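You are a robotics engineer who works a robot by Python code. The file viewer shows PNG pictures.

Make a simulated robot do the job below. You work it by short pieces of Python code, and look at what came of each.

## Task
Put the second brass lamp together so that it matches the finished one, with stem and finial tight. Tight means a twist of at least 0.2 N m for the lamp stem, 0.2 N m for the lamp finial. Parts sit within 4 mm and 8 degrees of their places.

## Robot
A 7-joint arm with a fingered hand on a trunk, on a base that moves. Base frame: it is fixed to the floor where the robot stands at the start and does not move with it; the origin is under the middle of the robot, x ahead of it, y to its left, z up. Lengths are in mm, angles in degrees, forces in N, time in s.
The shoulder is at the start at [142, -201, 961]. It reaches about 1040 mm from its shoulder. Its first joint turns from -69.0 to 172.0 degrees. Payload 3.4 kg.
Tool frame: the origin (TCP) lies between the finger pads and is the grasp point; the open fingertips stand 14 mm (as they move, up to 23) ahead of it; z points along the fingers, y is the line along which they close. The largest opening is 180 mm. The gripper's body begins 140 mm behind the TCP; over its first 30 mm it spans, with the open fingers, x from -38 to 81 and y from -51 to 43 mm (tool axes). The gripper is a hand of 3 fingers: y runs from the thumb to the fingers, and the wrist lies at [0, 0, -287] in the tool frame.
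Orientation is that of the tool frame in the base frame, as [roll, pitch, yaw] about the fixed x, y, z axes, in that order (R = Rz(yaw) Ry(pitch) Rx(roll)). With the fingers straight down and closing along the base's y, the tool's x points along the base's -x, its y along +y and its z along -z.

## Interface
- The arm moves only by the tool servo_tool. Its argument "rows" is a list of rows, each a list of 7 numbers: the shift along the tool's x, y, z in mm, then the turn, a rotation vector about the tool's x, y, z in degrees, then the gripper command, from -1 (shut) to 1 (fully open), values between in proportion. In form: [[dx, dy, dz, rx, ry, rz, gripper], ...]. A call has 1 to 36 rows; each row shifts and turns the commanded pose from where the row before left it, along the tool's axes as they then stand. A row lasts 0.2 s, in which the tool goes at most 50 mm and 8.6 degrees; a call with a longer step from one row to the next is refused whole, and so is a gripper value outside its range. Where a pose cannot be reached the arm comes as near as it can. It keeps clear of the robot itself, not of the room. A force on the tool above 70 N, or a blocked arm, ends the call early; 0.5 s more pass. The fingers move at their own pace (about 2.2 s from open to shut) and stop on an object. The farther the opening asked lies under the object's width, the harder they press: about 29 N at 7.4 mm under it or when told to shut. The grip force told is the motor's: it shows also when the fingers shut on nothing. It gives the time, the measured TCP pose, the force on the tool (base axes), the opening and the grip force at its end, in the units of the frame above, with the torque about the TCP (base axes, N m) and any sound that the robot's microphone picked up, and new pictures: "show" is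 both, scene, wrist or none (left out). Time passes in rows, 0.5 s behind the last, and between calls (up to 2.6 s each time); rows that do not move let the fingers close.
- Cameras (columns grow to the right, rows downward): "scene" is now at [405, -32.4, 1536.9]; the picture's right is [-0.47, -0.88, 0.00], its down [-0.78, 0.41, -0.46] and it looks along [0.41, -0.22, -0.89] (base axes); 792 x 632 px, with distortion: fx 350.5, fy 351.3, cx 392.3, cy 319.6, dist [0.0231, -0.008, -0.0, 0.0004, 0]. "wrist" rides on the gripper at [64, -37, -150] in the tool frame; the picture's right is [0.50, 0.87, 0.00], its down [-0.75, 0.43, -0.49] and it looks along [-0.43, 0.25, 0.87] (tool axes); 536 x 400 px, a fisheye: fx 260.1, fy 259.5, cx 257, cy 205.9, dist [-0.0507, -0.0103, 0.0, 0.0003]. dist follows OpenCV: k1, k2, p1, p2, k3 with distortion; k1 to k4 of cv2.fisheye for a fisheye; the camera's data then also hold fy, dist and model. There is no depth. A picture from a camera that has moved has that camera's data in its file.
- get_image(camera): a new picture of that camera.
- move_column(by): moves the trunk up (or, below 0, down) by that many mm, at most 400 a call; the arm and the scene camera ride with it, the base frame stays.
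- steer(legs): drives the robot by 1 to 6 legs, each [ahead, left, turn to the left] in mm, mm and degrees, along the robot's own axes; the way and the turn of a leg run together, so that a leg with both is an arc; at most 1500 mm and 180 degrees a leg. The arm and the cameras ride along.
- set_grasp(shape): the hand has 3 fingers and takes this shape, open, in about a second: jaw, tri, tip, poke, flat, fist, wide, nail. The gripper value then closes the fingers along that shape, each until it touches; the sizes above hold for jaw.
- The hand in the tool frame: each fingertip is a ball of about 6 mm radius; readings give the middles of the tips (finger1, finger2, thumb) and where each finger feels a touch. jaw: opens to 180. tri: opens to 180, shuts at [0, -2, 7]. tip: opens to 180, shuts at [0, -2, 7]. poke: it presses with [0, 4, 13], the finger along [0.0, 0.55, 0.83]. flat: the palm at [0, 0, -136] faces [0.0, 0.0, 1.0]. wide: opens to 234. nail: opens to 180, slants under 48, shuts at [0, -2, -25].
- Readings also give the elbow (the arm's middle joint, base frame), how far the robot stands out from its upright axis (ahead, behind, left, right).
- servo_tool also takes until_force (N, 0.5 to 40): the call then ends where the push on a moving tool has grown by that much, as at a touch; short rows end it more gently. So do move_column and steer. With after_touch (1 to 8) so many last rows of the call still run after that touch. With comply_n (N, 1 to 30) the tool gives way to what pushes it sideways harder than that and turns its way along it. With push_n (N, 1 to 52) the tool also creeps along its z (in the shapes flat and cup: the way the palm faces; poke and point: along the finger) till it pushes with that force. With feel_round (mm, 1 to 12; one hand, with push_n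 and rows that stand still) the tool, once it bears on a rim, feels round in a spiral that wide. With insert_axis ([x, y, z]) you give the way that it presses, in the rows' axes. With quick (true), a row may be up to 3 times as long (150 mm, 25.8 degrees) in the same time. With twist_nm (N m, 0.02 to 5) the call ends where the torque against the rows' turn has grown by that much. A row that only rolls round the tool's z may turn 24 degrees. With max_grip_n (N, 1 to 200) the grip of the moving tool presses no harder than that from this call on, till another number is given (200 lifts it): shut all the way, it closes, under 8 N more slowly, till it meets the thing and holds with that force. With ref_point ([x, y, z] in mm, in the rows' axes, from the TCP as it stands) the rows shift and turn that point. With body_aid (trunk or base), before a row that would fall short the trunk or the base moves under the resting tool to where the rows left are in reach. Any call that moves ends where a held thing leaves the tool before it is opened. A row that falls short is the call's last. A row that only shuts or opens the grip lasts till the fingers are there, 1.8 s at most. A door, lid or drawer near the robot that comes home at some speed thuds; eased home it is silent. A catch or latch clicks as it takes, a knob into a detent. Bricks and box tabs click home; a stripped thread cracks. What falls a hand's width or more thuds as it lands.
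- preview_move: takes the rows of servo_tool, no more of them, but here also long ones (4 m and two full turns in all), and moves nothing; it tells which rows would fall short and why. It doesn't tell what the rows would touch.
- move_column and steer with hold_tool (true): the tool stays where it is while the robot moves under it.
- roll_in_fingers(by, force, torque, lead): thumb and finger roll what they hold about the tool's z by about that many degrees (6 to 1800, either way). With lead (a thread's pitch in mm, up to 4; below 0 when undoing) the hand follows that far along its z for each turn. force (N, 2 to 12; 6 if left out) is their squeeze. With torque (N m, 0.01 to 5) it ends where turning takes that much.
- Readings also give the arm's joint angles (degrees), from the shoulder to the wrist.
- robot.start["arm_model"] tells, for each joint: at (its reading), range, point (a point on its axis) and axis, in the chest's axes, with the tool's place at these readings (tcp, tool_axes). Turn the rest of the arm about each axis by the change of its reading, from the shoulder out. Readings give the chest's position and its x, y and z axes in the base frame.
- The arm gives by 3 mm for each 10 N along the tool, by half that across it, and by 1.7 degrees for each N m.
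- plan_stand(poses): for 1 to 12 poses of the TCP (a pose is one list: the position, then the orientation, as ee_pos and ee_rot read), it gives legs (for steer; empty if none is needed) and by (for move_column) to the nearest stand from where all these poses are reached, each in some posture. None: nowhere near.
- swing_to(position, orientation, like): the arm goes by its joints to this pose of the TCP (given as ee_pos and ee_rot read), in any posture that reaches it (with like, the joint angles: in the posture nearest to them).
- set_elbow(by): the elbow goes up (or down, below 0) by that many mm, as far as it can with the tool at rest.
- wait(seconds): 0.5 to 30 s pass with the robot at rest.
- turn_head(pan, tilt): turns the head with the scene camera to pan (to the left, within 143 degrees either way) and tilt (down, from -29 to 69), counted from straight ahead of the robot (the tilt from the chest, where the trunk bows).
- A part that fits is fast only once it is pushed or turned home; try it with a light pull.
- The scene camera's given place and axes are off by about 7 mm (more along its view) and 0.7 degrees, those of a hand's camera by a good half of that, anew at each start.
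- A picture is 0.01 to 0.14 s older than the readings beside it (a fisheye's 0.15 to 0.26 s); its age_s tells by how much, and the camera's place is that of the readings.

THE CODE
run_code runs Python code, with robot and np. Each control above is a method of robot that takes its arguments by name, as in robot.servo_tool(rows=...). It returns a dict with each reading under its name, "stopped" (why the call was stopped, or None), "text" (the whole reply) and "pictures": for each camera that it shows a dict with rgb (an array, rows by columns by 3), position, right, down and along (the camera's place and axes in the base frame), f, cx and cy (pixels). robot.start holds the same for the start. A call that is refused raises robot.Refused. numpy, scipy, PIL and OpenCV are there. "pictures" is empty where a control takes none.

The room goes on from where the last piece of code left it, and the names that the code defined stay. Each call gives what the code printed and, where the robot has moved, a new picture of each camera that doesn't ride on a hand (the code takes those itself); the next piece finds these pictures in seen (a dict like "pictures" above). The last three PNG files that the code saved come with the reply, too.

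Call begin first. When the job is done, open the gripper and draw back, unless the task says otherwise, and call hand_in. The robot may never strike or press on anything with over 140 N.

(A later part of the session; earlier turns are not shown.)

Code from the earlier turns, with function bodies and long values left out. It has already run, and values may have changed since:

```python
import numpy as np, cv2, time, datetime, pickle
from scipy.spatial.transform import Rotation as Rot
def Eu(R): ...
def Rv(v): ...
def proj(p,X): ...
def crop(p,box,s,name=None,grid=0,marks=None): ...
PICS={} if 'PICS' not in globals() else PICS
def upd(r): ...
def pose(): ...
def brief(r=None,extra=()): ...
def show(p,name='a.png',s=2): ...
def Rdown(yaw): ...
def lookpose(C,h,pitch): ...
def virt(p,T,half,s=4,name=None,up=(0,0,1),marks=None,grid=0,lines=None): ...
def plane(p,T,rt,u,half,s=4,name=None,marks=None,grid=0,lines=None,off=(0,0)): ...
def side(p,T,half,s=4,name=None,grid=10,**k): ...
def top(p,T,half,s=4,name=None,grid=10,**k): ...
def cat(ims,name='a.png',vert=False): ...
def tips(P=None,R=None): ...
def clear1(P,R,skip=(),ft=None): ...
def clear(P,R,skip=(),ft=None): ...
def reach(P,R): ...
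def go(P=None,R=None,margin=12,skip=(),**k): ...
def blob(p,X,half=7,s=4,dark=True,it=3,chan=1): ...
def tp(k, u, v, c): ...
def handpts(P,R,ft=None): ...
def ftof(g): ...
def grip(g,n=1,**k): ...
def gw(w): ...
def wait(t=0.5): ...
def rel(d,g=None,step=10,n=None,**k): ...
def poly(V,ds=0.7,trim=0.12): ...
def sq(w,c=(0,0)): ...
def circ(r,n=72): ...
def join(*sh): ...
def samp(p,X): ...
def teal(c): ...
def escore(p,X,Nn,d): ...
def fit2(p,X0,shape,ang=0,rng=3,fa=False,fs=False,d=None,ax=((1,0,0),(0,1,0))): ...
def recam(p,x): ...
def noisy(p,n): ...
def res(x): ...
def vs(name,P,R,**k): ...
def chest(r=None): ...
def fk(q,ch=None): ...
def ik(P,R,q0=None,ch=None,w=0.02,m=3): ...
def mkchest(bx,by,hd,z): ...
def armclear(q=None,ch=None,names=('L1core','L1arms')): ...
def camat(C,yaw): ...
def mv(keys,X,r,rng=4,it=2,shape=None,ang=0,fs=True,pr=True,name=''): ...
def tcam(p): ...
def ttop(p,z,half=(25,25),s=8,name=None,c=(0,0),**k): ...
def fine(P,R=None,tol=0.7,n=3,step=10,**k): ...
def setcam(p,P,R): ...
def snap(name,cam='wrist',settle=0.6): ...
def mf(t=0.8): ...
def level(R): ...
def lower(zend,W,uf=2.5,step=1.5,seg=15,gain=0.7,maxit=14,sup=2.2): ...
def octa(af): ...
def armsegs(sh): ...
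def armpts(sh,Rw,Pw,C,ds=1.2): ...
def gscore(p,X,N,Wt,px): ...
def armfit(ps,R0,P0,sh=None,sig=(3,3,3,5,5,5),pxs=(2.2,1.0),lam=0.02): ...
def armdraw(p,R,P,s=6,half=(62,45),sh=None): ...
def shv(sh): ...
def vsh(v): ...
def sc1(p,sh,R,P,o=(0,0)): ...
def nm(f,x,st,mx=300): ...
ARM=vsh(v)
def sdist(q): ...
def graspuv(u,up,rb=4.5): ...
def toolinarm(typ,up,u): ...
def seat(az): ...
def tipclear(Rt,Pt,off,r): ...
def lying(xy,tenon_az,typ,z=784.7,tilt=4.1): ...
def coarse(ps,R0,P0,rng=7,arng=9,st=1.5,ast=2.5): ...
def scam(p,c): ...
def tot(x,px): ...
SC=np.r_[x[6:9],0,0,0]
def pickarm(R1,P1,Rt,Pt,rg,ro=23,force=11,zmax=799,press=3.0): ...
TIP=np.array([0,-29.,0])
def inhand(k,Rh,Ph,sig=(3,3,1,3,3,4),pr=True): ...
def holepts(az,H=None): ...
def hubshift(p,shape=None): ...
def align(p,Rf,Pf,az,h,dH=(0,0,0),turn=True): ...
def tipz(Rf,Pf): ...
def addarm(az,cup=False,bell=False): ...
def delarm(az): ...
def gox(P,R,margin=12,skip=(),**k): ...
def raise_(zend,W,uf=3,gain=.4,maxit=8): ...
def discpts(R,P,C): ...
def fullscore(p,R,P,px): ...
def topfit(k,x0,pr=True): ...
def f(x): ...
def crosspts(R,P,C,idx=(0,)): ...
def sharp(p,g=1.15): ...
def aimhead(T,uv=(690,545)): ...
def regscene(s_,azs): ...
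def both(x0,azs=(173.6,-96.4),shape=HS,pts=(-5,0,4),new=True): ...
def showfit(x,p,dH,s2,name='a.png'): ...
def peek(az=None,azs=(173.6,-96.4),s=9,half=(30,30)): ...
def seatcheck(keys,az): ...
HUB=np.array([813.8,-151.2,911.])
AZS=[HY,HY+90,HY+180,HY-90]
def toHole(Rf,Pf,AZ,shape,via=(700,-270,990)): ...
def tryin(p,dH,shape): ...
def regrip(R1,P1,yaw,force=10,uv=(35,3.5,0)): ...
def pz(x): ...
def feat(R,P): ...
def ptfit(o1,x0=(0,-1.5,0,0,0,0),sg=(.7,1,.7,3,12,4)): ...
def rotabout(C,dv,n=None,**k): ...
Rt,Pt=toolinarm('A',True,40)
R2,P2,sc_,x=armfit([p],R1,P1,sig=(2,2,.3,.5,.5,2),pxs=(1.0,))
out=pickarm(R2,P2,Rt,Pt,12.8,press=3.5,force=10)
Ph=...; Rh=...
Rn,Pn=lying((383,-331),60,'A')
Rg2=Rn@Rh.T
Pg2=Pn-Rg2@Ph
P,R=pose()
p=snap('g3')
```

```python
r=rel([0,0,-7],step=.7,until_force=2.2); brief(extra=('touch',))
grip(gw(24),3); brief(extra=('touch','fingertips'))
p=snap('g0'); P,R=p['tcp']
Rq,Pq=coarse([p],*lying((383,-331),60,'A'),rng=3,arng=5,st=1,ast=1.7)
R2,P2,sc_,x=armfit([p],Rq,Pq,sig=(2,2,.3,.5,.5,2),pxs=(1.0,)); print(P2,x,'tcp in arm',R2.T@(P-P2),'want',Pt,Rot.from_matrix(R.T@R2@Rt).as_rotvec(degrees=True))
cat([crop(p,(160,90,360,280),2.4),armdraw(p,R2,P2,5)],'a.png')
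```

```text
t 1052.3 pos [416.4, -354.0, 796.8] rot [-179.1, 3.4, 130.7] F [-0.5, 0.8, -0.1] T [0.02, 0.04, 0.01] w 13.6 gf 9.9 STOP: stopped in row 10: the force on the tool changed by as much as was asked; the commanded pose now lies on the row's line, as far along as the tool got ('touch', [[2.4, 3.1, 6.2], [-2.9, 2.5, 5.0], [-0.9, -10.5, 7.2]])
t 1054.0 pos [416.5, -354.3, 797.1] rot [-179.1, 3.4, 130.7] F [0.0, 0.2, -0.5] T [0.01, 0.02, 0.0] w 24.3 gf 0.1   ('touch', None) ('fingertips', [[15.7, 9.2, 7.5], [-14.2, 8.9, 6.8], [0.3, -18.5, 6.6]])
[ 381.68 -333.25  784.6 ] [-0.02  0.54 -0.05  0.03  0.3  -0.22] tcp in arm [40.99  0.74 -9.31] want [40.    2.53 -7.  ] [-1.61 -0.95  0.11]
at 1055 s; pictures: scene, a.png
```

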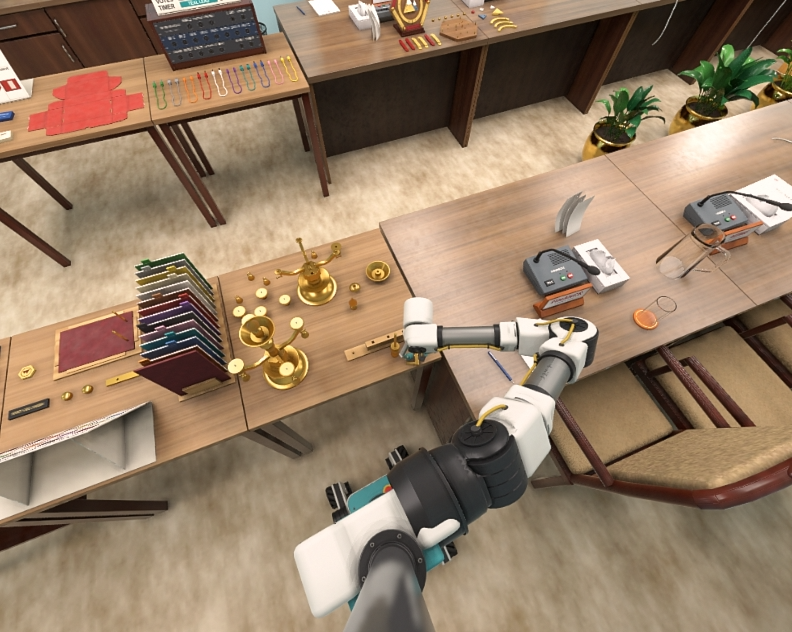

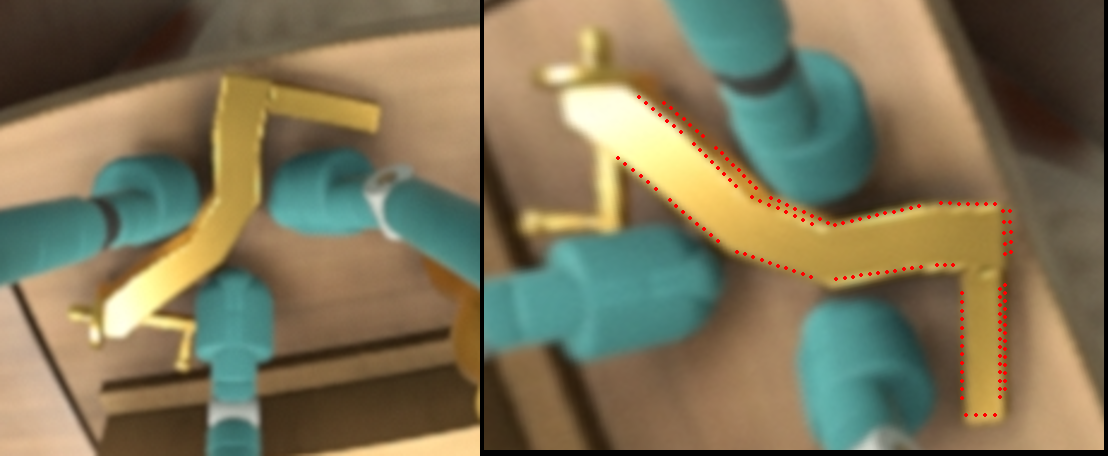

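```python
P,R=pose(); d=P2+R2@(Pt+[0,-.6,0])-P; d[2]=0
rel(d,g=gw(2*(12.8+3-6.5)),n=2)
r=rel([0,0,-6],step=.5,until_force=4); print('pressed',pose()[0],mf(.5),r.get('touch'))
rel([0,0,-.6],n=1)
grip(-1,1,max_grip_n=10); grip(-1,3); brief(extra=('touch','fingertips','mean force'))
p1=snap('g1',settle=0); P,R=p1['tcp']; Rh,Ph=R.T@R2,R.T@(P2-P); print(Rh,Ph)
rel([0,0,20],step=2.5); p=snap('g2'); brief(extra=('touch','fingertips'))
Rf,Pf=inhand('g2',Rh,Ph)
cat([crop(PICS['g1'],(160,90,360,280),2.4),armdraw(tcam(p),Rf,Pf,5)],'a.png')
```

```text
pressed [ 414.3 -353.5  795.5] [0.11 0.21 2.24] [[12.4, 3.5, 12.7], None, [-0.4, -10.1, 7.9]]
t 1061.2 pos [414.8, -353.6, 794.6] rot [-179.1, 3.4, 130.7] F [0.9, 1.2, 0.2] T [-0.01, 0.02, 0.02] w 15.3 gf 10.0   ('touch', [[6.7, 0.8, 4.7], [-5.3, 0.6, 4.6], [0.7, -11.5, 6.4]]) ('fingertips', [[6.3, 5.1, 6.2], [-5.0, 5.1, 4.8], [-0.6, -14.4, 5.8]]) ('mean force', [0.08, 0.47, 0.31])
[[-0.94 -0.33 -0.02]
 [ 0.33 -0.94  0.03]
 [-0.03  0.02  1.  ]] [ 36.79 -12.32   7.94]
t 1063.8 pos [413.3, -352.8, 812.8] rot [-179.1, 3.4, 130.7] F [0.0, 0.3, -0.9] T [0.02, 0.01, 0.03] w 15.1 gf 10.8   ('touch', [[6.1, 0.4, 5.2], [-4.6, -0.4, 5.7], [-0.1, -12.2, 6.9]]) ('fingertips', [[7.3, 4.3, 4.7], [-5.0, 4.2, 6.4], [-0.2, -15.4, 7.4]])
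g2 tip [48.05 13.56  3.97] root [ 38.06 -13.28   8.51] mid [-1.21 -4.23  7.58] u [-0.94  0.34 -0.04] v [-0.34 -0.93  0.16] 7.88
at 1064 s; pictures: scene, a.png
```

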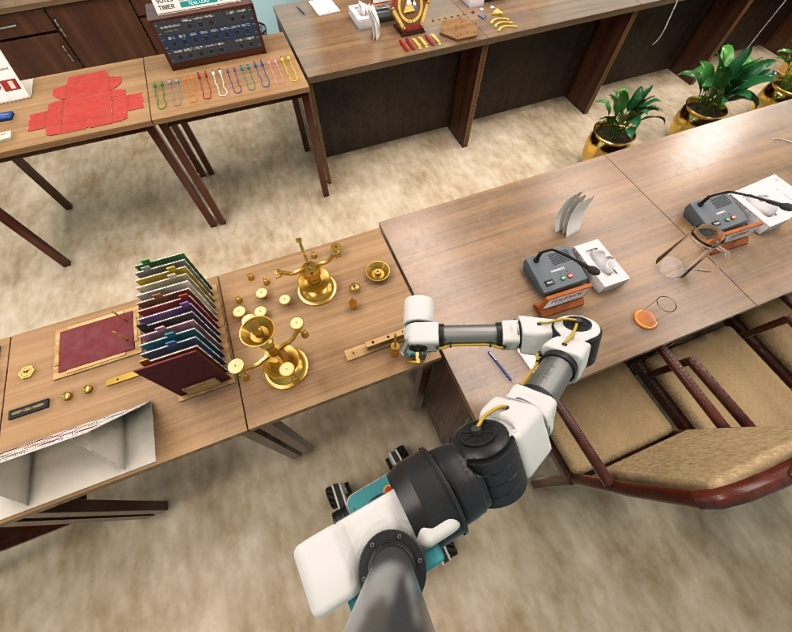

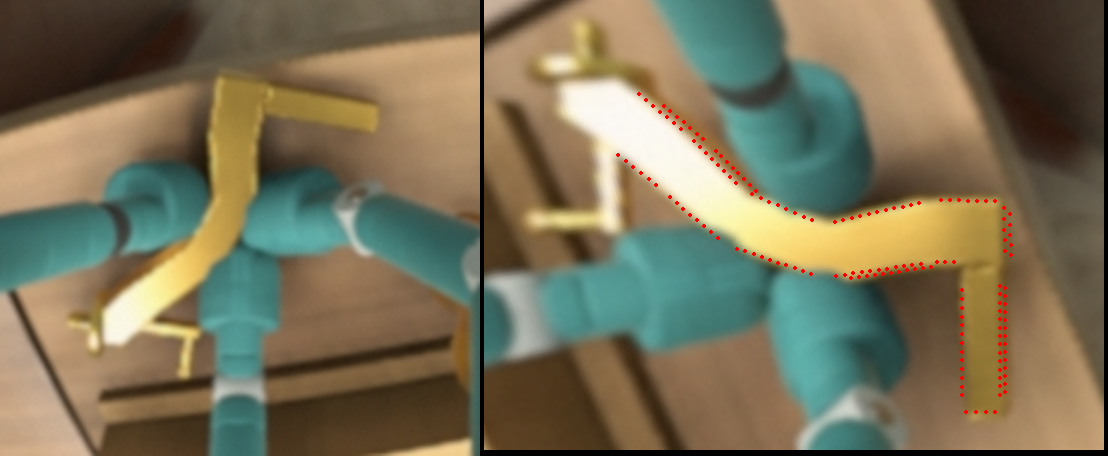

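```python
P,R=pose()
go([420,-385,880],R,step=10,quiet=True,margin=15)
go([520,-390,885],R,step=20,quiet=True,margin=15)
go([610,-370,900],R,step=20,quiet=True,margin=15)
go([620,-330,1000],Rdown(60),step=20,quiet=True,margin=15)
p=snap('g3'); brief(extra=('touch','fingertips','joint angles'))
cat([crop(PICS[k],(160,90,360,280),2.4) for k in ('g1','g2','g3')],'a.png')
```

```text
t 1072.9 pos [621.0, -328.7, 999.5] rot [-179.8, -0.5, 60.1] F [0.2, -0.6, -1.9] T [-0.03, -0.01, -0.02] w 15.0 gf 9.9   ('touch', [[6.0, 0.3, 5.0], [-5.7, -0.3, 6.1], [0.9, -12.4, 7.5]]) ('fingertips', [[7.3, 4.3, 4.7], [-5.0, 4.2, 6.4], [-0.2, -15.4, 7.4]]) ('joint angles', [72.0, 47.3, -62.2, 95.4, 78.2, -104.1, 73.6])
at 1073 s; pictures: scene, a.png
```

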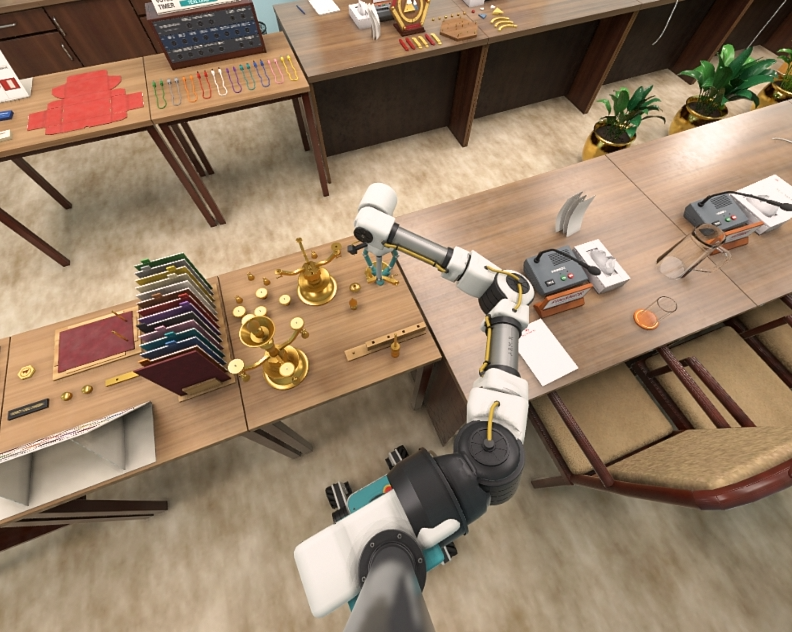

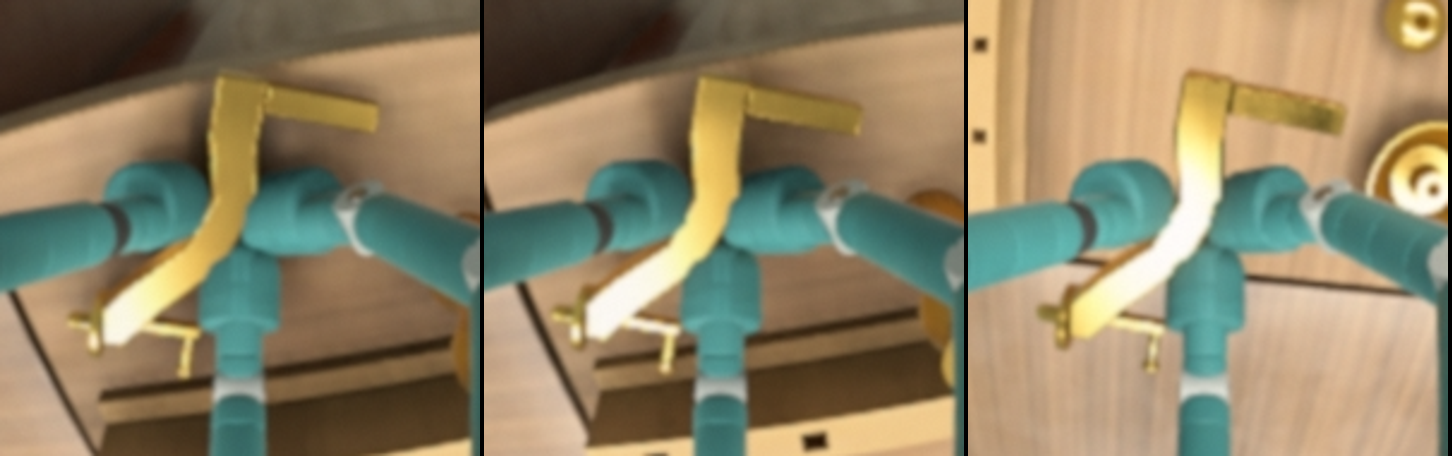

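```python
AZ=176.9; Ra,Pa=seat(AZ); RI=Ra@Rh.T; PI=Pa-RI@Ph; print(PI,Eu(RI))
print(reach([600,-290,1000],RI), clear([600,-290,1000],RI))
r=gox([600,-290,1000],RI); p=snap('g4'); brief(extra=('touch','fingertips','joint angles','elbow'))
cat([crop(PICS[k],(160,90,360,280),2.4) for k in ('g1','g3','g4')],'a.png')
```

```text
[ 752.33 -154.83  911.45] [-88.72  19.42  -4.15]
(True, 'every row is in reach') (108.1, 'stemrod')
t 1078.0 pos [600.6, -289.3, 999.7] rot [-89.1, 19.5, -4.2] F [0.8, 0.6, -1.1] T [0.01, 0.03, -0.03] w 15.1 gf 10.2   ('touch', [[5.8, -1.0, 5.7], [-4.7, 1.5, 6.5], [0.0, -11.0, 5.7]]) ('fingertips', [[7.3, 4.3, 4.7], [-5.0, 4.2, 6.4], [-0.2, -15.4, 7.4]]) ('joint angles', [44.0, 48.5, -34.4, 55.8, 147.5, -91.7, 105.6]) ('elbow', [230.2, -506.8, 1106.4])
at 1078 s; pictures: scene, a.png
```

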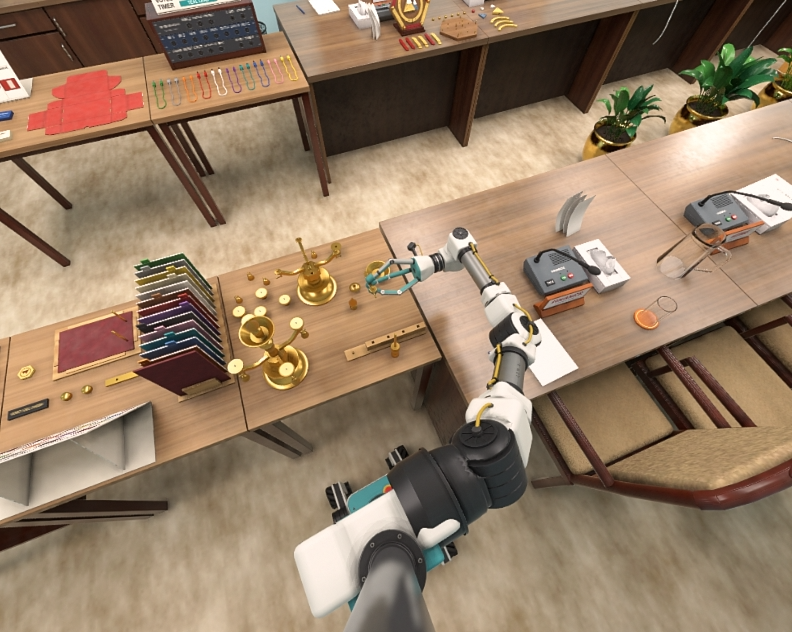

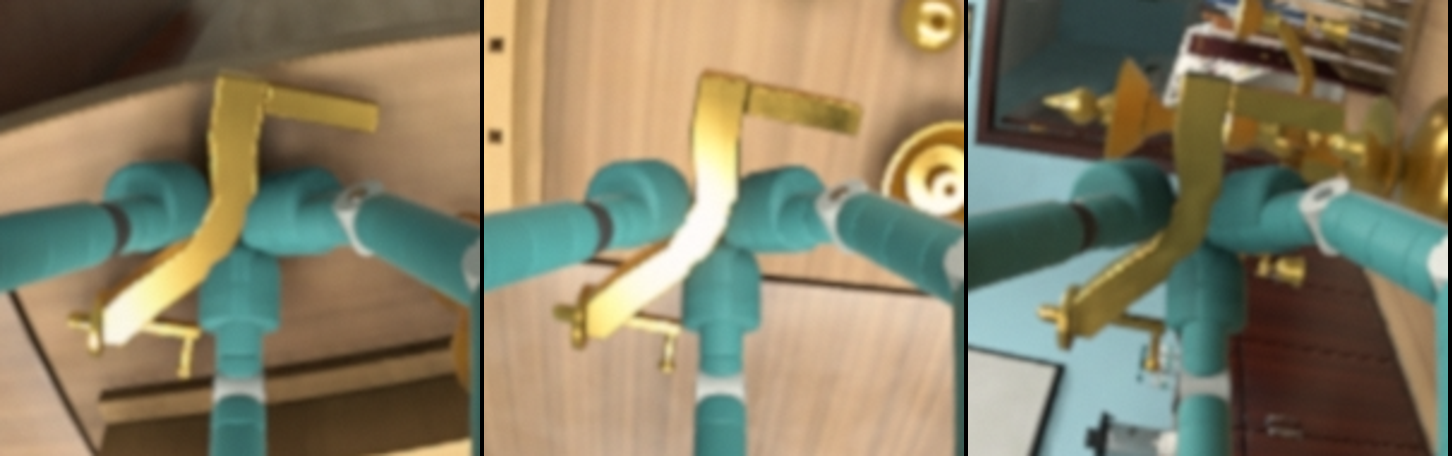

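```python
upd(robot.steer(legs=[[130,0,0]],hold_tool=True)); brief(extra=('robot x, y, heading',))
upd(robot.move_column(by=-130,hold_tool=True)); brief(extra=('chest position','joint angles','elbow'))
go([690,-270,1000],RI,step=20,quiet=True)
p=snap('g5')
for k in ('g1','g2','g3','g4','g5'): Rf,Pf=inhand(k,Rh,Ph)
cat([crop(p,(100,30,420,300),2),armdraw(tcam(p),Rf,Pf,5)],'a.png')
```

```text
t 1081.2 pos [599.1, -290.6, 1001.0] rot [-89.1, 19.4, -4.3] F [-0.7, -0.4, -1.1] T [-0.03, 0.01, 0.03] w 15.1 gf 9.8   ('robot x, y, heading', [130.7, -28.5, 0.7])
t 1083.8 pos [597.5, -290.2, 1001.4] rot [-89.1, 19.5, -4.3] F [0.0, -0.3, -1.7] T [-0.02, -0.01, 0.01] w 15.1 gf 10.1   ('chest position', [164.7, -37.0, 1155.2]) ('joint angles', [4.4, 74.4, 3.5, 101.2, 164.3, -75.3, 113.6]) ('elbow', [213.0, -603.1, 1048.8])
g1 tip [48.14 13.59  8.29] root [ 37.66 -13.32  10.95] mid [-1.35 -3.88  7.18] u [-0.93  0.35 -0.11] v [-0.36 -0.93  0.09] 7.79
g2 tip [48.05 13.56  3.97] root [ 38.06 -13.28   8.51] mid [-1.21 -4.23  7.58] u [-0.94  0.34 -0.04] v [-0.34 -0.93  0.16] 7.88
g3 tip [48.39 13.54  5.23] root [ 38.5  -13.67   6.84] mid [-0.79 -4.68  7.46] u [-0.94  0.34  0.01] v [-0.34 -0.94  0.06] 8.01
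g4 tip [48.86 13.31  4.04] root [ 39.08 -13.86   6.73] mid [-0.26 -5.09  6.18] u [-0.94  0.34 -0.03] v [-0.34 -0.94  0.09] 6.06
g5 tip [48.76 13.33  4.34] root [ 39.07 -13.94   6.12] mid [-0.28 -5.23  6.93] u [-0.94  0.34  0.01] v [-0.33 -0.94  0.06] 6.65
at 1087 s; pictures: scene, a.png
```

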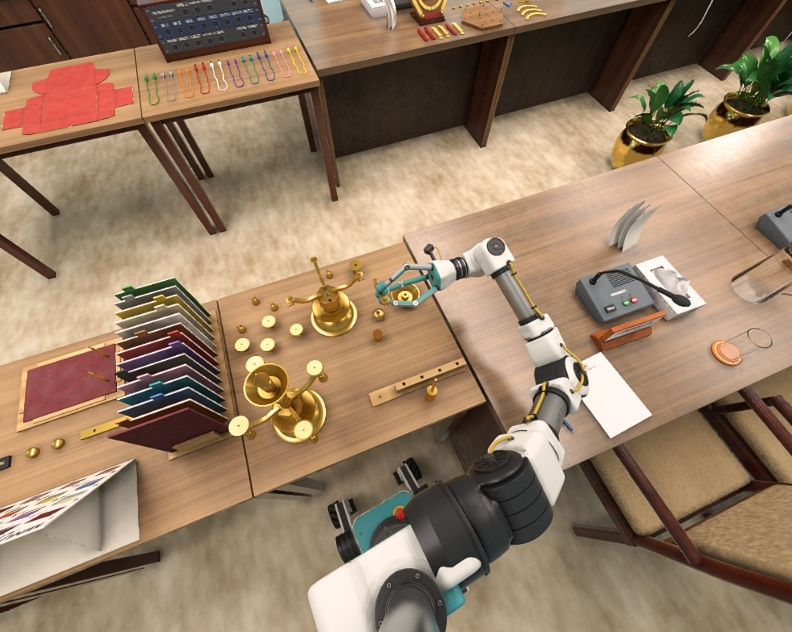

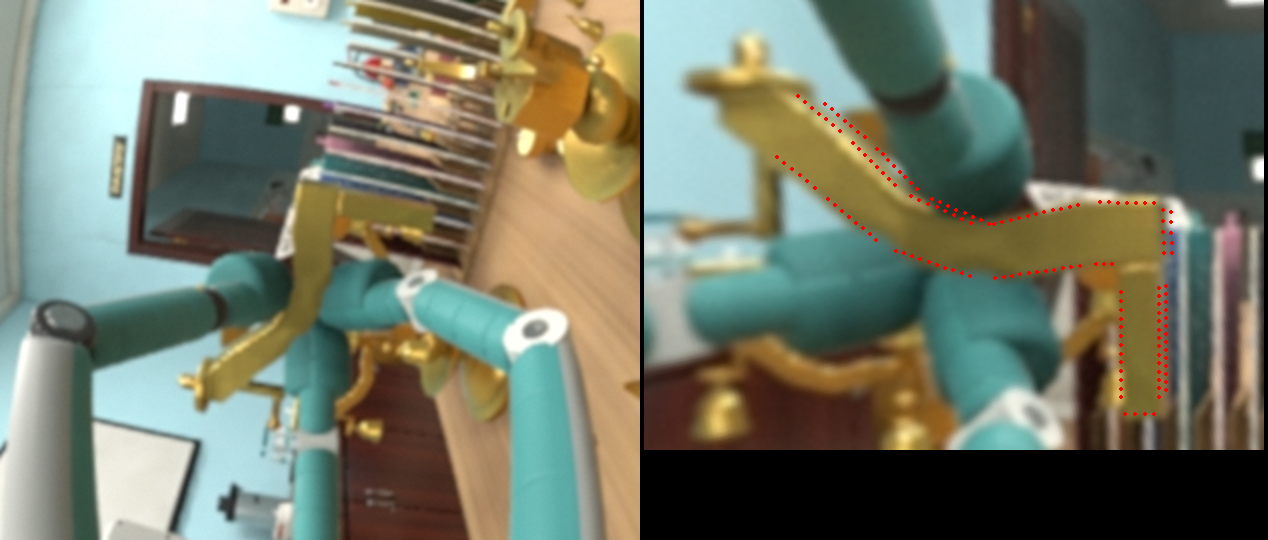

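```python
Rf=Rot.from_matrix([Rf,Rh]).mean([2,1]).as_matrix(); Pf=Pf+[0,0,.5]
RI=Ra@Rf.T; PI=Pa-RI@Pf; print(PI,Eu(RI))
for h in (60,45,29,15,0): print(h,clear1(PI+[0,0,h],RI))
go(PI+[-25,-15,75],RI,step=25,quiet=True,margin=8); go(PI+[0,0,60],RI,step=10,quiet=True,margin=4); go(PI+[0,0,44],RI,step=5,quiet=True,margin=4)
print(aimhead(Pa+[0,0,15]))
p=snap('i1'); s_=scam(snap('ts',cam='scene',settle=0),SC); P,R=p['tcp']; brief(extra=('joint angles',))
X,N,Wt=armpts(ARM,R@Rf,P+R@Pf,p['position'],ds=2.5)
crop(sharp(p),(190,70,370,250),4,'a.png',marks=np.vstack([X[Wt>.2],holepts(AZ)]))
X,N,Wt=armpts(ARM,R@Rf,P+R@Pf,s_['position'],ds=4)
cat([virt(sharp(s_),Pa+[-10,0,25],(55,60),5.5,marks=m) for m in (None,np.vstack([X[Wt>.2],holepts(176.9)]))],'b.png')
```

```text
[ 749.85 -154.35  910.6 ] [-87.08  19.5   -2.14]
60 (11.3, 'arm-93_8')
45 (12.2, 'arm-93_8')
29 (11.8, 'L2hub')
15 (7.1, 'L2hub')
0 (7.1, 'L2hub')
(array([50.21, 40.23]), array([658.7 , 588.17]))
t 1093.0 pos [748.6, -156.3, 955.8] rot [-86.9, 19.2, -2.3] F [-0.1, -0.1, -1.8] T [-0.03, -0.02, 0.0] w 15.1 gf 10.1   ('joint angles', [38.1, 40.9, -15.8, 86.2, 133.9, -76.5, 127.2])
at 1093 s; pictures: scene, a.png, b.png
```

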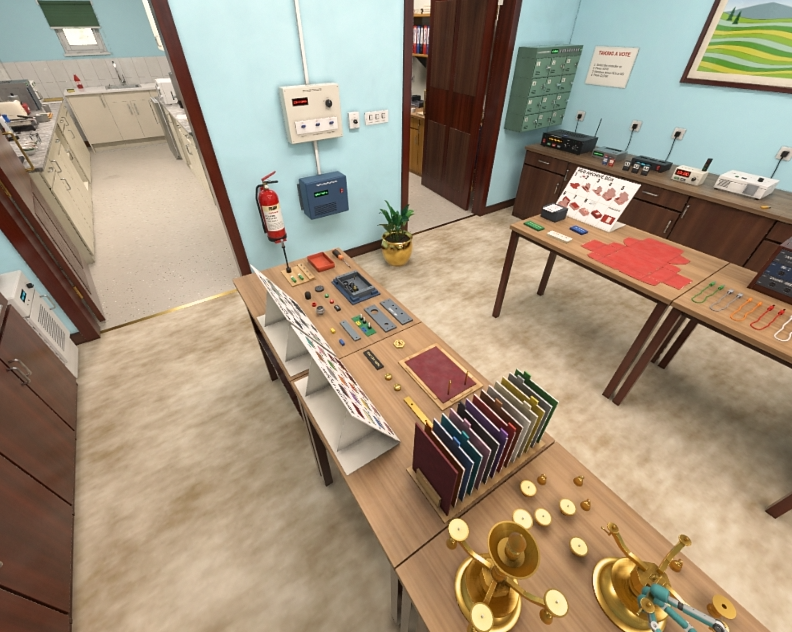

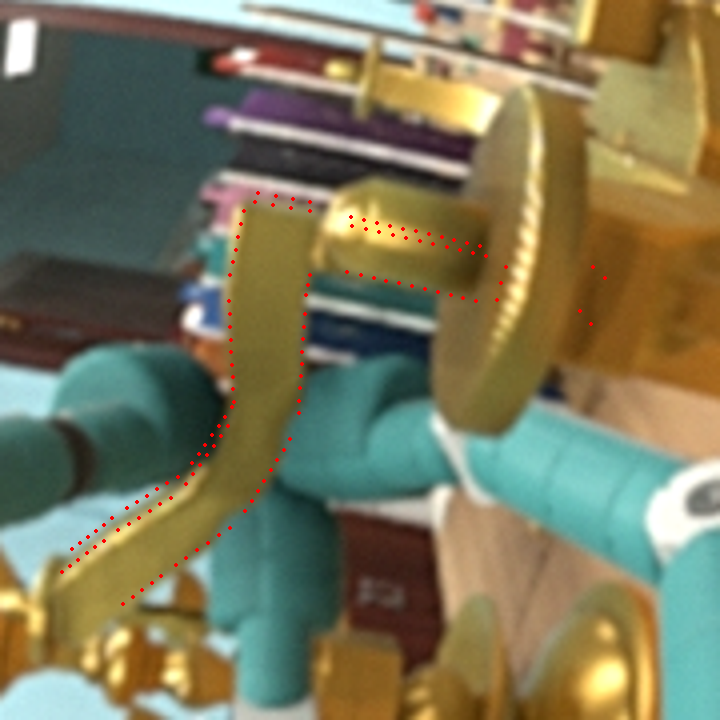

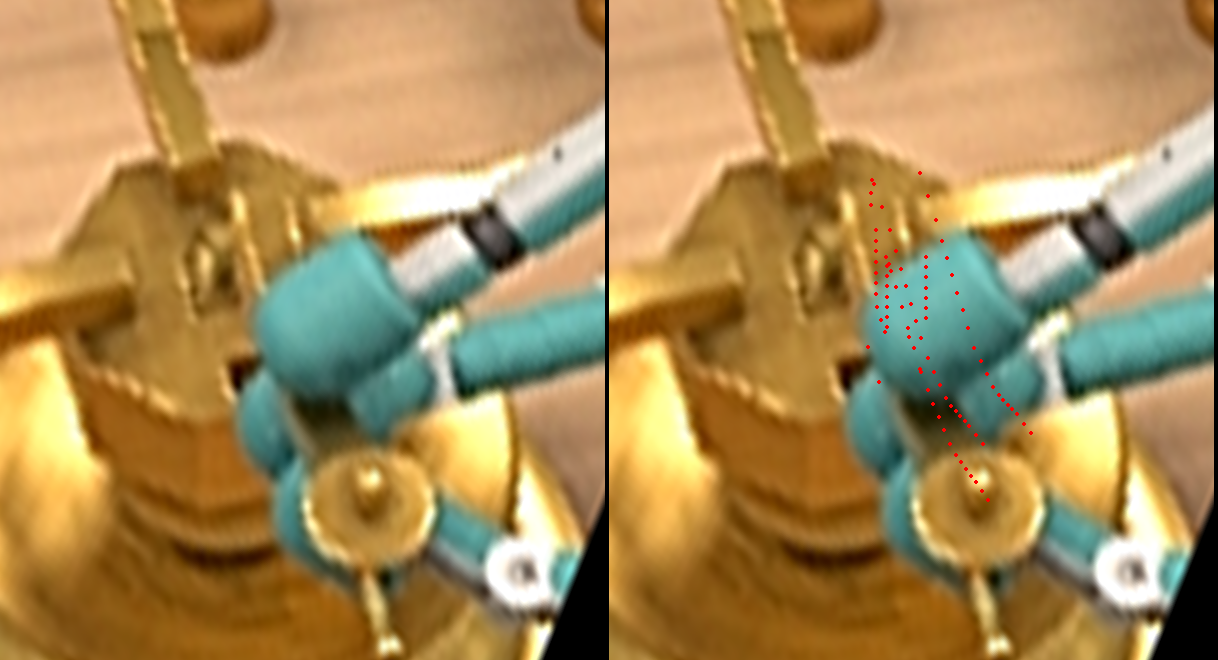

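```python
def featD(R,P): return np.array([P+R@np.array(v) for v in ([-4.5,12,4.25],[-4.5,12,-4.25],[9.3,12.4,4.25],[9.3,12.4,-4.25],[78.3,36.8,0],[78.3,46.3,0],[91.5,9,0],[0,-29,0])])
def hubfeat():
    L=[]
    for a in AZS:
        R_,P_=seat(a)
        if a!=176.9: L+=list(featD(R_,P_)[:7])
    return np.vstack([L,holepts(176.9),[HUB+[0,0,14]]])
q=dict(s_); q['cx']+=-6.7*0; 
cat([crop(sharp(s_),(595,510,715,632),6.5,grid=10,marks=m) for m in (None,np.vstack([hubfeat(),featD(R@Rf,P+R@Pf)]))],'a.png')
print(proj(s_,hubfeat()).round(1)); print(proj(s_,featD(R@Rf,P+R@Pf)).round(1))
```

```text
[[666.2 575.2]
 [661.8 571.2]
 [669.3 570.4]
 [664.9 566.5]
 [687.6 542. ]
 [690.  540.4]
 [683.5 542.6]
 [651.8 569.5]
 [649.9 572.4]
 [644.9 563.1]
 [643.  565.9]
 [615.8 530.5]
 [617.6 528.8]
 [605.  530. ]
 [668.4 589.5]
 [670.4 586.4]
 [676.1 596.3]
 [678.  593.2]
 [725.1 628.9]
 [728.3 627.8]
 [724.5 639.5]
 [653.2 592.3]
 [649.1 588.3]
 [651.  585.5]
 [655.1 589.4]
 [660.5 579. ]]
[[664.9 577.8]
 [669.7 582.2]
 [661.7 582.9]
 [666.5 587.3]
 [652.8 609.3]
 [655.3 608. ]
 [642.2 618.3]
 [656.2 587.5]]
at 1093 s; pictures: a.png
```

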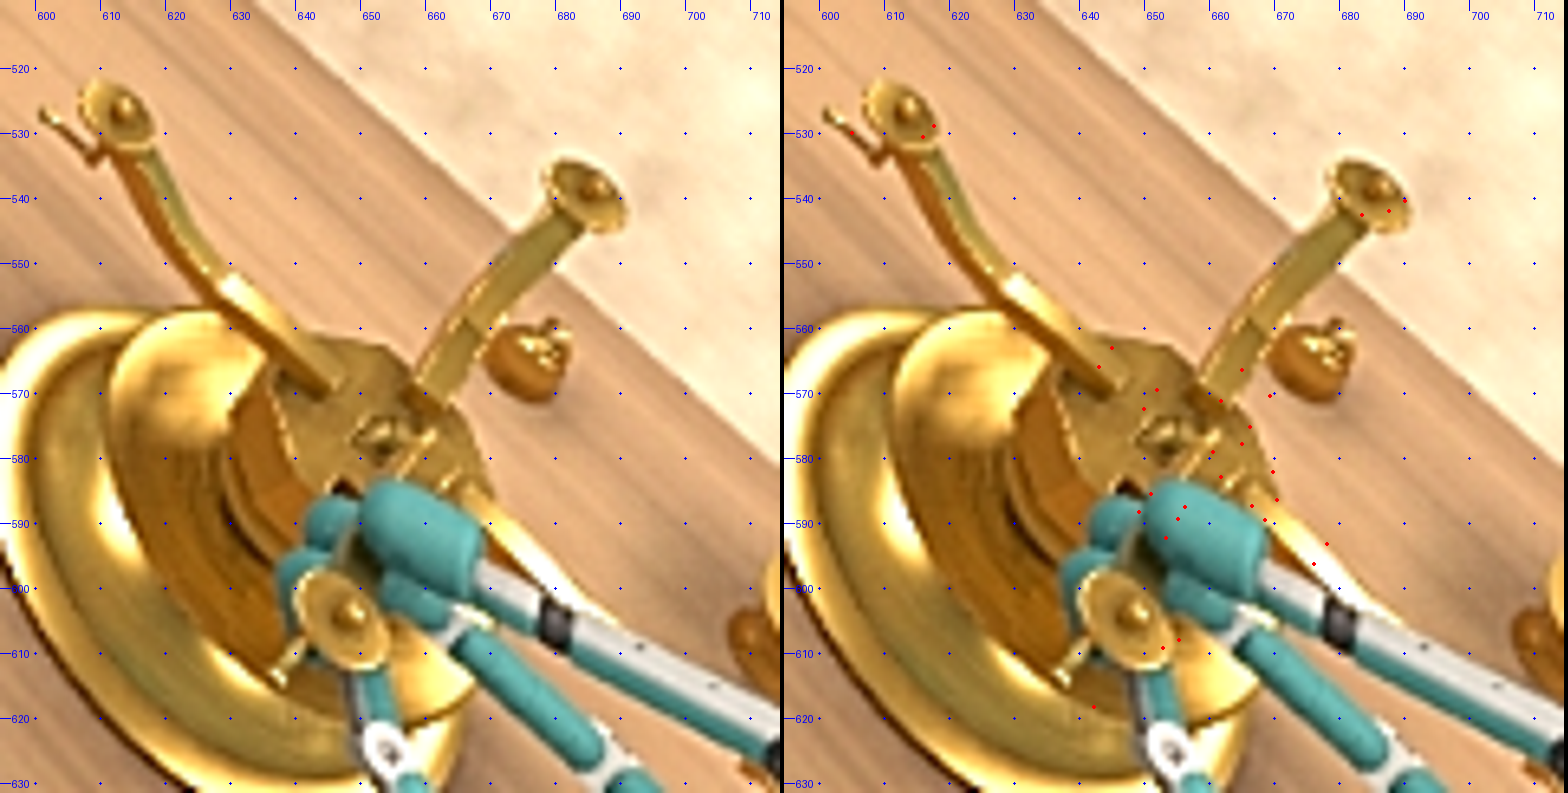

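```python
PICS['ts1']=PICS['ts']; PICS['i1a']=PICS['i1']
go(PI+[0,0,62],RI,step=8,quiet=True,margin=4); go(PI+[-40,-30,80],RI,step=20,quiet=True,margin=8); go([640,-300,1040],RI,step=25,quiet=True)
P,R=pose(); print(aimhead(P+[10,0,0],uv=(660,500)))
p=snap('i1'); s_=scam(snap('ts',cam='scene',settle=0),SC); P,R=p['tcp']
U=proj(s_,featD(R@Rf,P+R@Pf)); print(U.round(1)); c=U.mean(0)
box=(c[0]-45,c[1]-50,c[0]+45,c[1]+45)
cat([crop(sharp(s_),box,8,grid=10,marks=m) for m in (None,featD(R@Rf,P+R@Pf))],'a.png')
crop(sharp(p),(160,90,360,280),4,'b.png',grid=20,marks=featD(R@Rf,P+R@Pf))
```

```text
(array([41.8 , 58.55]), array([659.06, 484.68]))
[[662.9 463.7]
 [667.4 467.2]
 [659.9 469.3]
 [664.5 472.7]
 [654.3 499. ]
 [657.8 498.5]
 [641.3 506.1]
 [650.6 470.6]]
at 1099 s; pictures: scene, a.png, b.png
```

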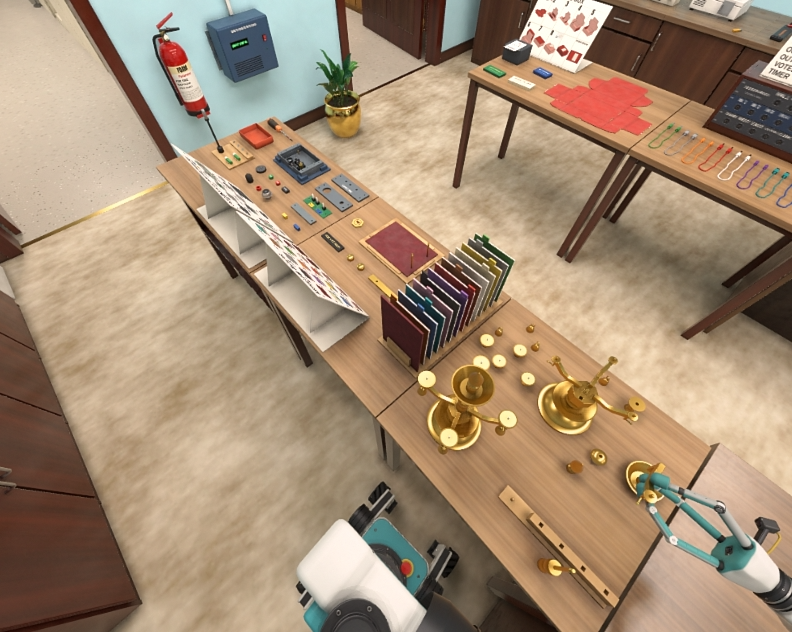

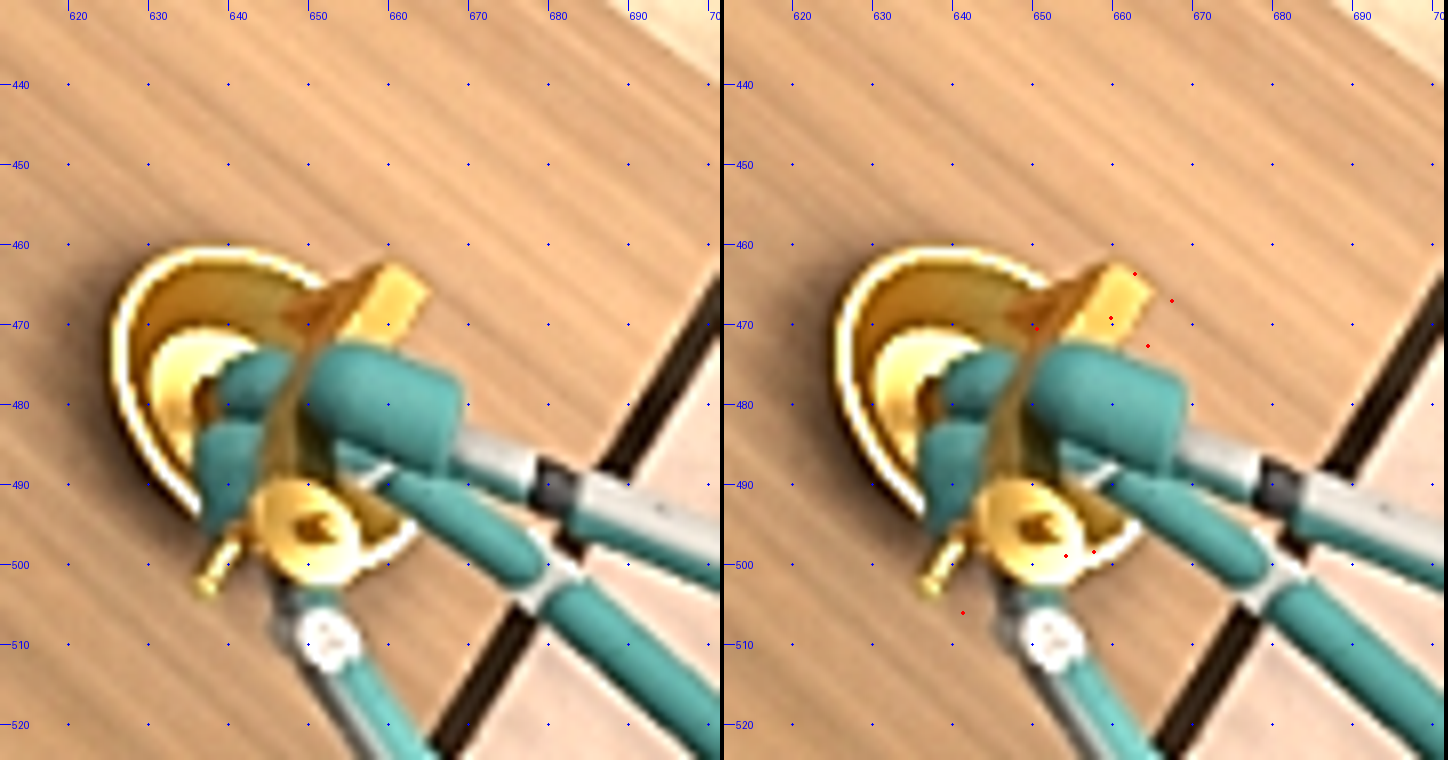

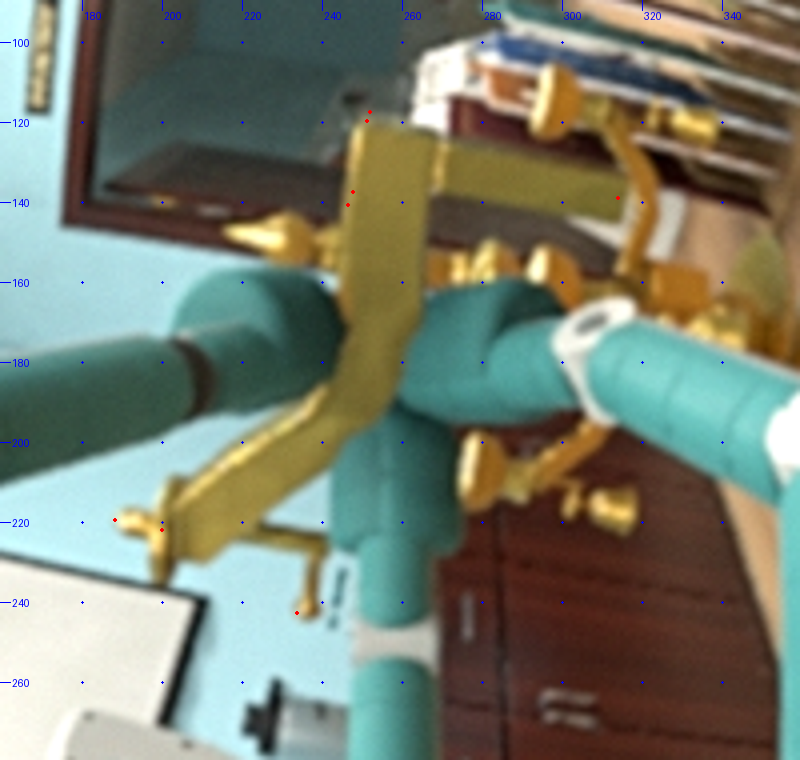

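```python
C0=Pf+Rf@[-4.5,12,0]+[0,0,-.2]
Rf2=Rf@Rv([1.7,-2.0,0]); Pf2=C0-Rf2@[-4.5,12,0]; print(Rf[2],Rf2[2])
res=[armfit([tcam(PICS[k])],Rf2,Pf2,sig=(2,2,.05,.1,.1,3),pxs=(1.0,)) for k in ('g5','i1')]
for R_,P_,sc_,x in res: print(x,P_,P_+R_@TIP)
Rf=Rot.from_matrix([r[0] for r in res]).mean().as_matrix(); Pf=np.mean([r[1] for r in res],0)
armdraw(tcam(PICS['i1']),Rf,Pf,7).save('b.png')
RI=Ra@Rf.T; PI=Pa-RI@Pf; print(PI,Eu(RI))
go(PI+[-40,-30,80],RI,step=25,quiet=True,margin=8); go(PI+[0,0,60],RI,step=10,quiet=True,margin=4); go(PI+[0,0,35],RI,step=5,quiet=True,margin=4)
upd(robot.turn_head(pan=50.2,tilt=42))
p=snap('i1'); s_=scam(snap('ts',cam='scene',settle=0),SC); P,R=p['tcp']; brief(extra=('joint angles',)); print('tip',P+R@(Pf+Rf@TIP)-Pa)
U=proj(s_,hubfeat()); print(U[[0,1,4,7,8,11,13,21,22,23,24]].round(1)); print(proj(s_,featD(R@Rf,P+R@Pf)).round(1)); c=proj(s_,HUB)[0]
crop(sharp(s_),(c[0]-65,c[1]-65,c[0]+45,c[1]+50),9,'a.png',grid=10)
```

```text
[-0.    0.05  1.  ] [0.03 0.08 1.  ]
[ 0.09 -0.36 -0.01  0.   -0.02 -0.52] [ 39.01 -13.89   6.21] [48.9  13.27  3.95]
[ 0.05 -0.65 -0.   -0.    0.01 -0.57] [ 39.14 -13.66   6.21] [49.06 13.49  3.95]
[ 750.09 -155.39  910.96] [-85.24  19.98   0.48]
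t 1105.2 pos [751.1, -154.2, 944.9] rot [-85.3, 20.0, 0.8] F [0.8, 0.6, -1.3] T [0.02, 0.02, -0.04] w 15.1 gf 10.0   ('joint angles', [38.9, 36.5, -12.9, 81.5, 131.8, -82.6, 127.4])
tip [1.53 1.73 5.24]
[[660.3 558. ]
 [656.  554.1]
 [682.1 526. ]
 [646.3 552.5]
 [644.3 555.3]
 [611.6 515. ]
 [601.  514.5]
 [647.3 574.4]
 [643.2 570.6]
 [645.1 567.9]
 [649.1 571.6]]
[[655.3 559.8]
 [659.8 563.8]
 [652.2 564.6]
 [656.7 568.7]
 [643.2 589.6]
 [645.7 588.4]
 [633.  598.3]
 [646.8 569.1]]
at 1105 s; pictures: scene, b.png, a.png
```

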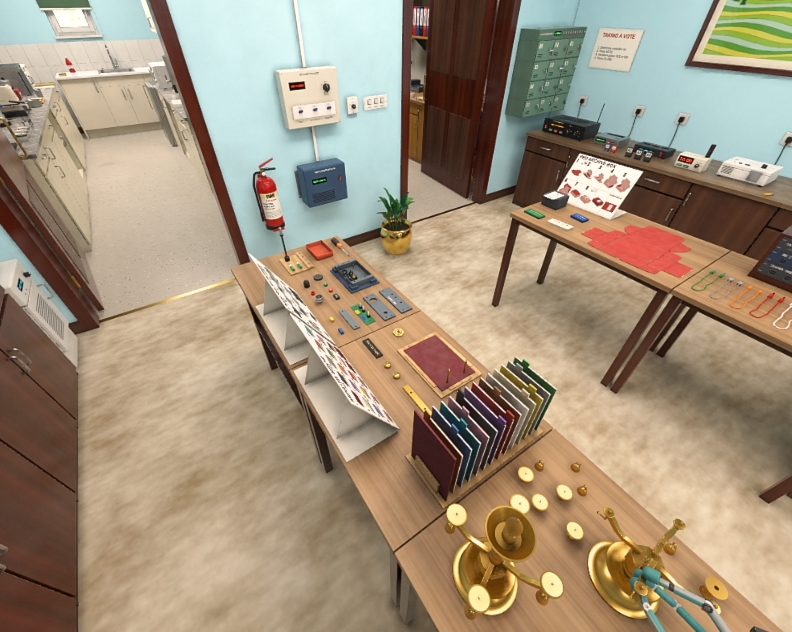

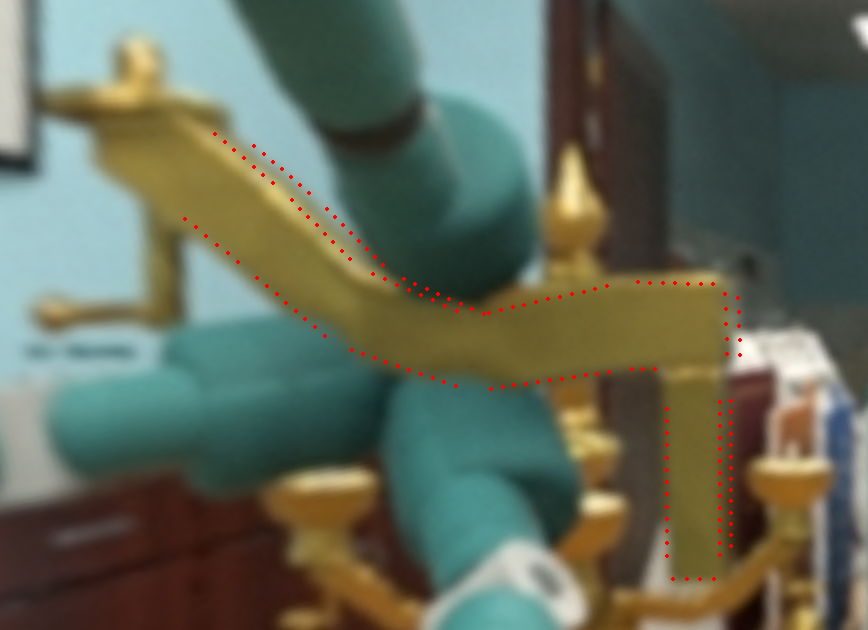

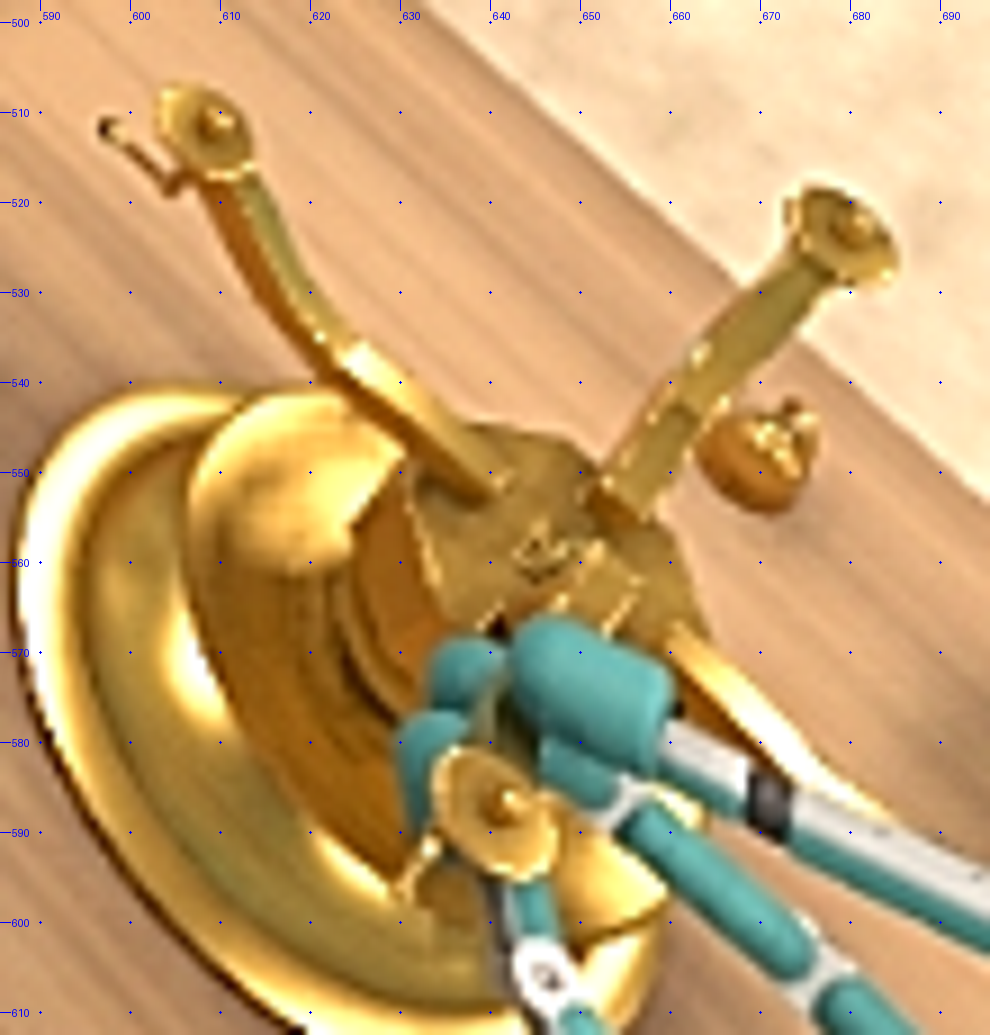

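```python
rel([-1.1,0,0],n=1); W=mf(1.0); print(W,tipz(Rf,Pf)-Pa)
r=rel([0,0,-12],step=.7,until_force=1.8); brief(); print(tipz(Rf,Pf)-Pa,mf(.8)-W)
p=snap('i3',settle=0); s_=scam(snap('ts',cam='scene',settle=0),SC)
cat([crop(sharp(s_),(c[0]-45,c[1]-35,c[0]+30,c[1]+50),8,grid=10),crop(sharp(p),(170,70,370,260),3.6)],'a.png')
```

```text
[-0.06  0.01 -1.1 ] [-0.03  2.11  5.22]
t 1109.9 pos [750.6, -152.5, 938.1] rot [-85.3, 20.0, 0.8] F [-1.4, 0.0, -0.1] T [-0.01, -0.01, -0.01] w 15.1 gf 9.9 STOP: stopped in row 13: the force on the tool changed by as much as was asked; the commanded pose now lies on the row's line, as far along as the tool got
[ 0.47  3.11 -1.88] [-0.83  0.27  0.8 ]
at 1111 s; pictures: scene, a.png
```

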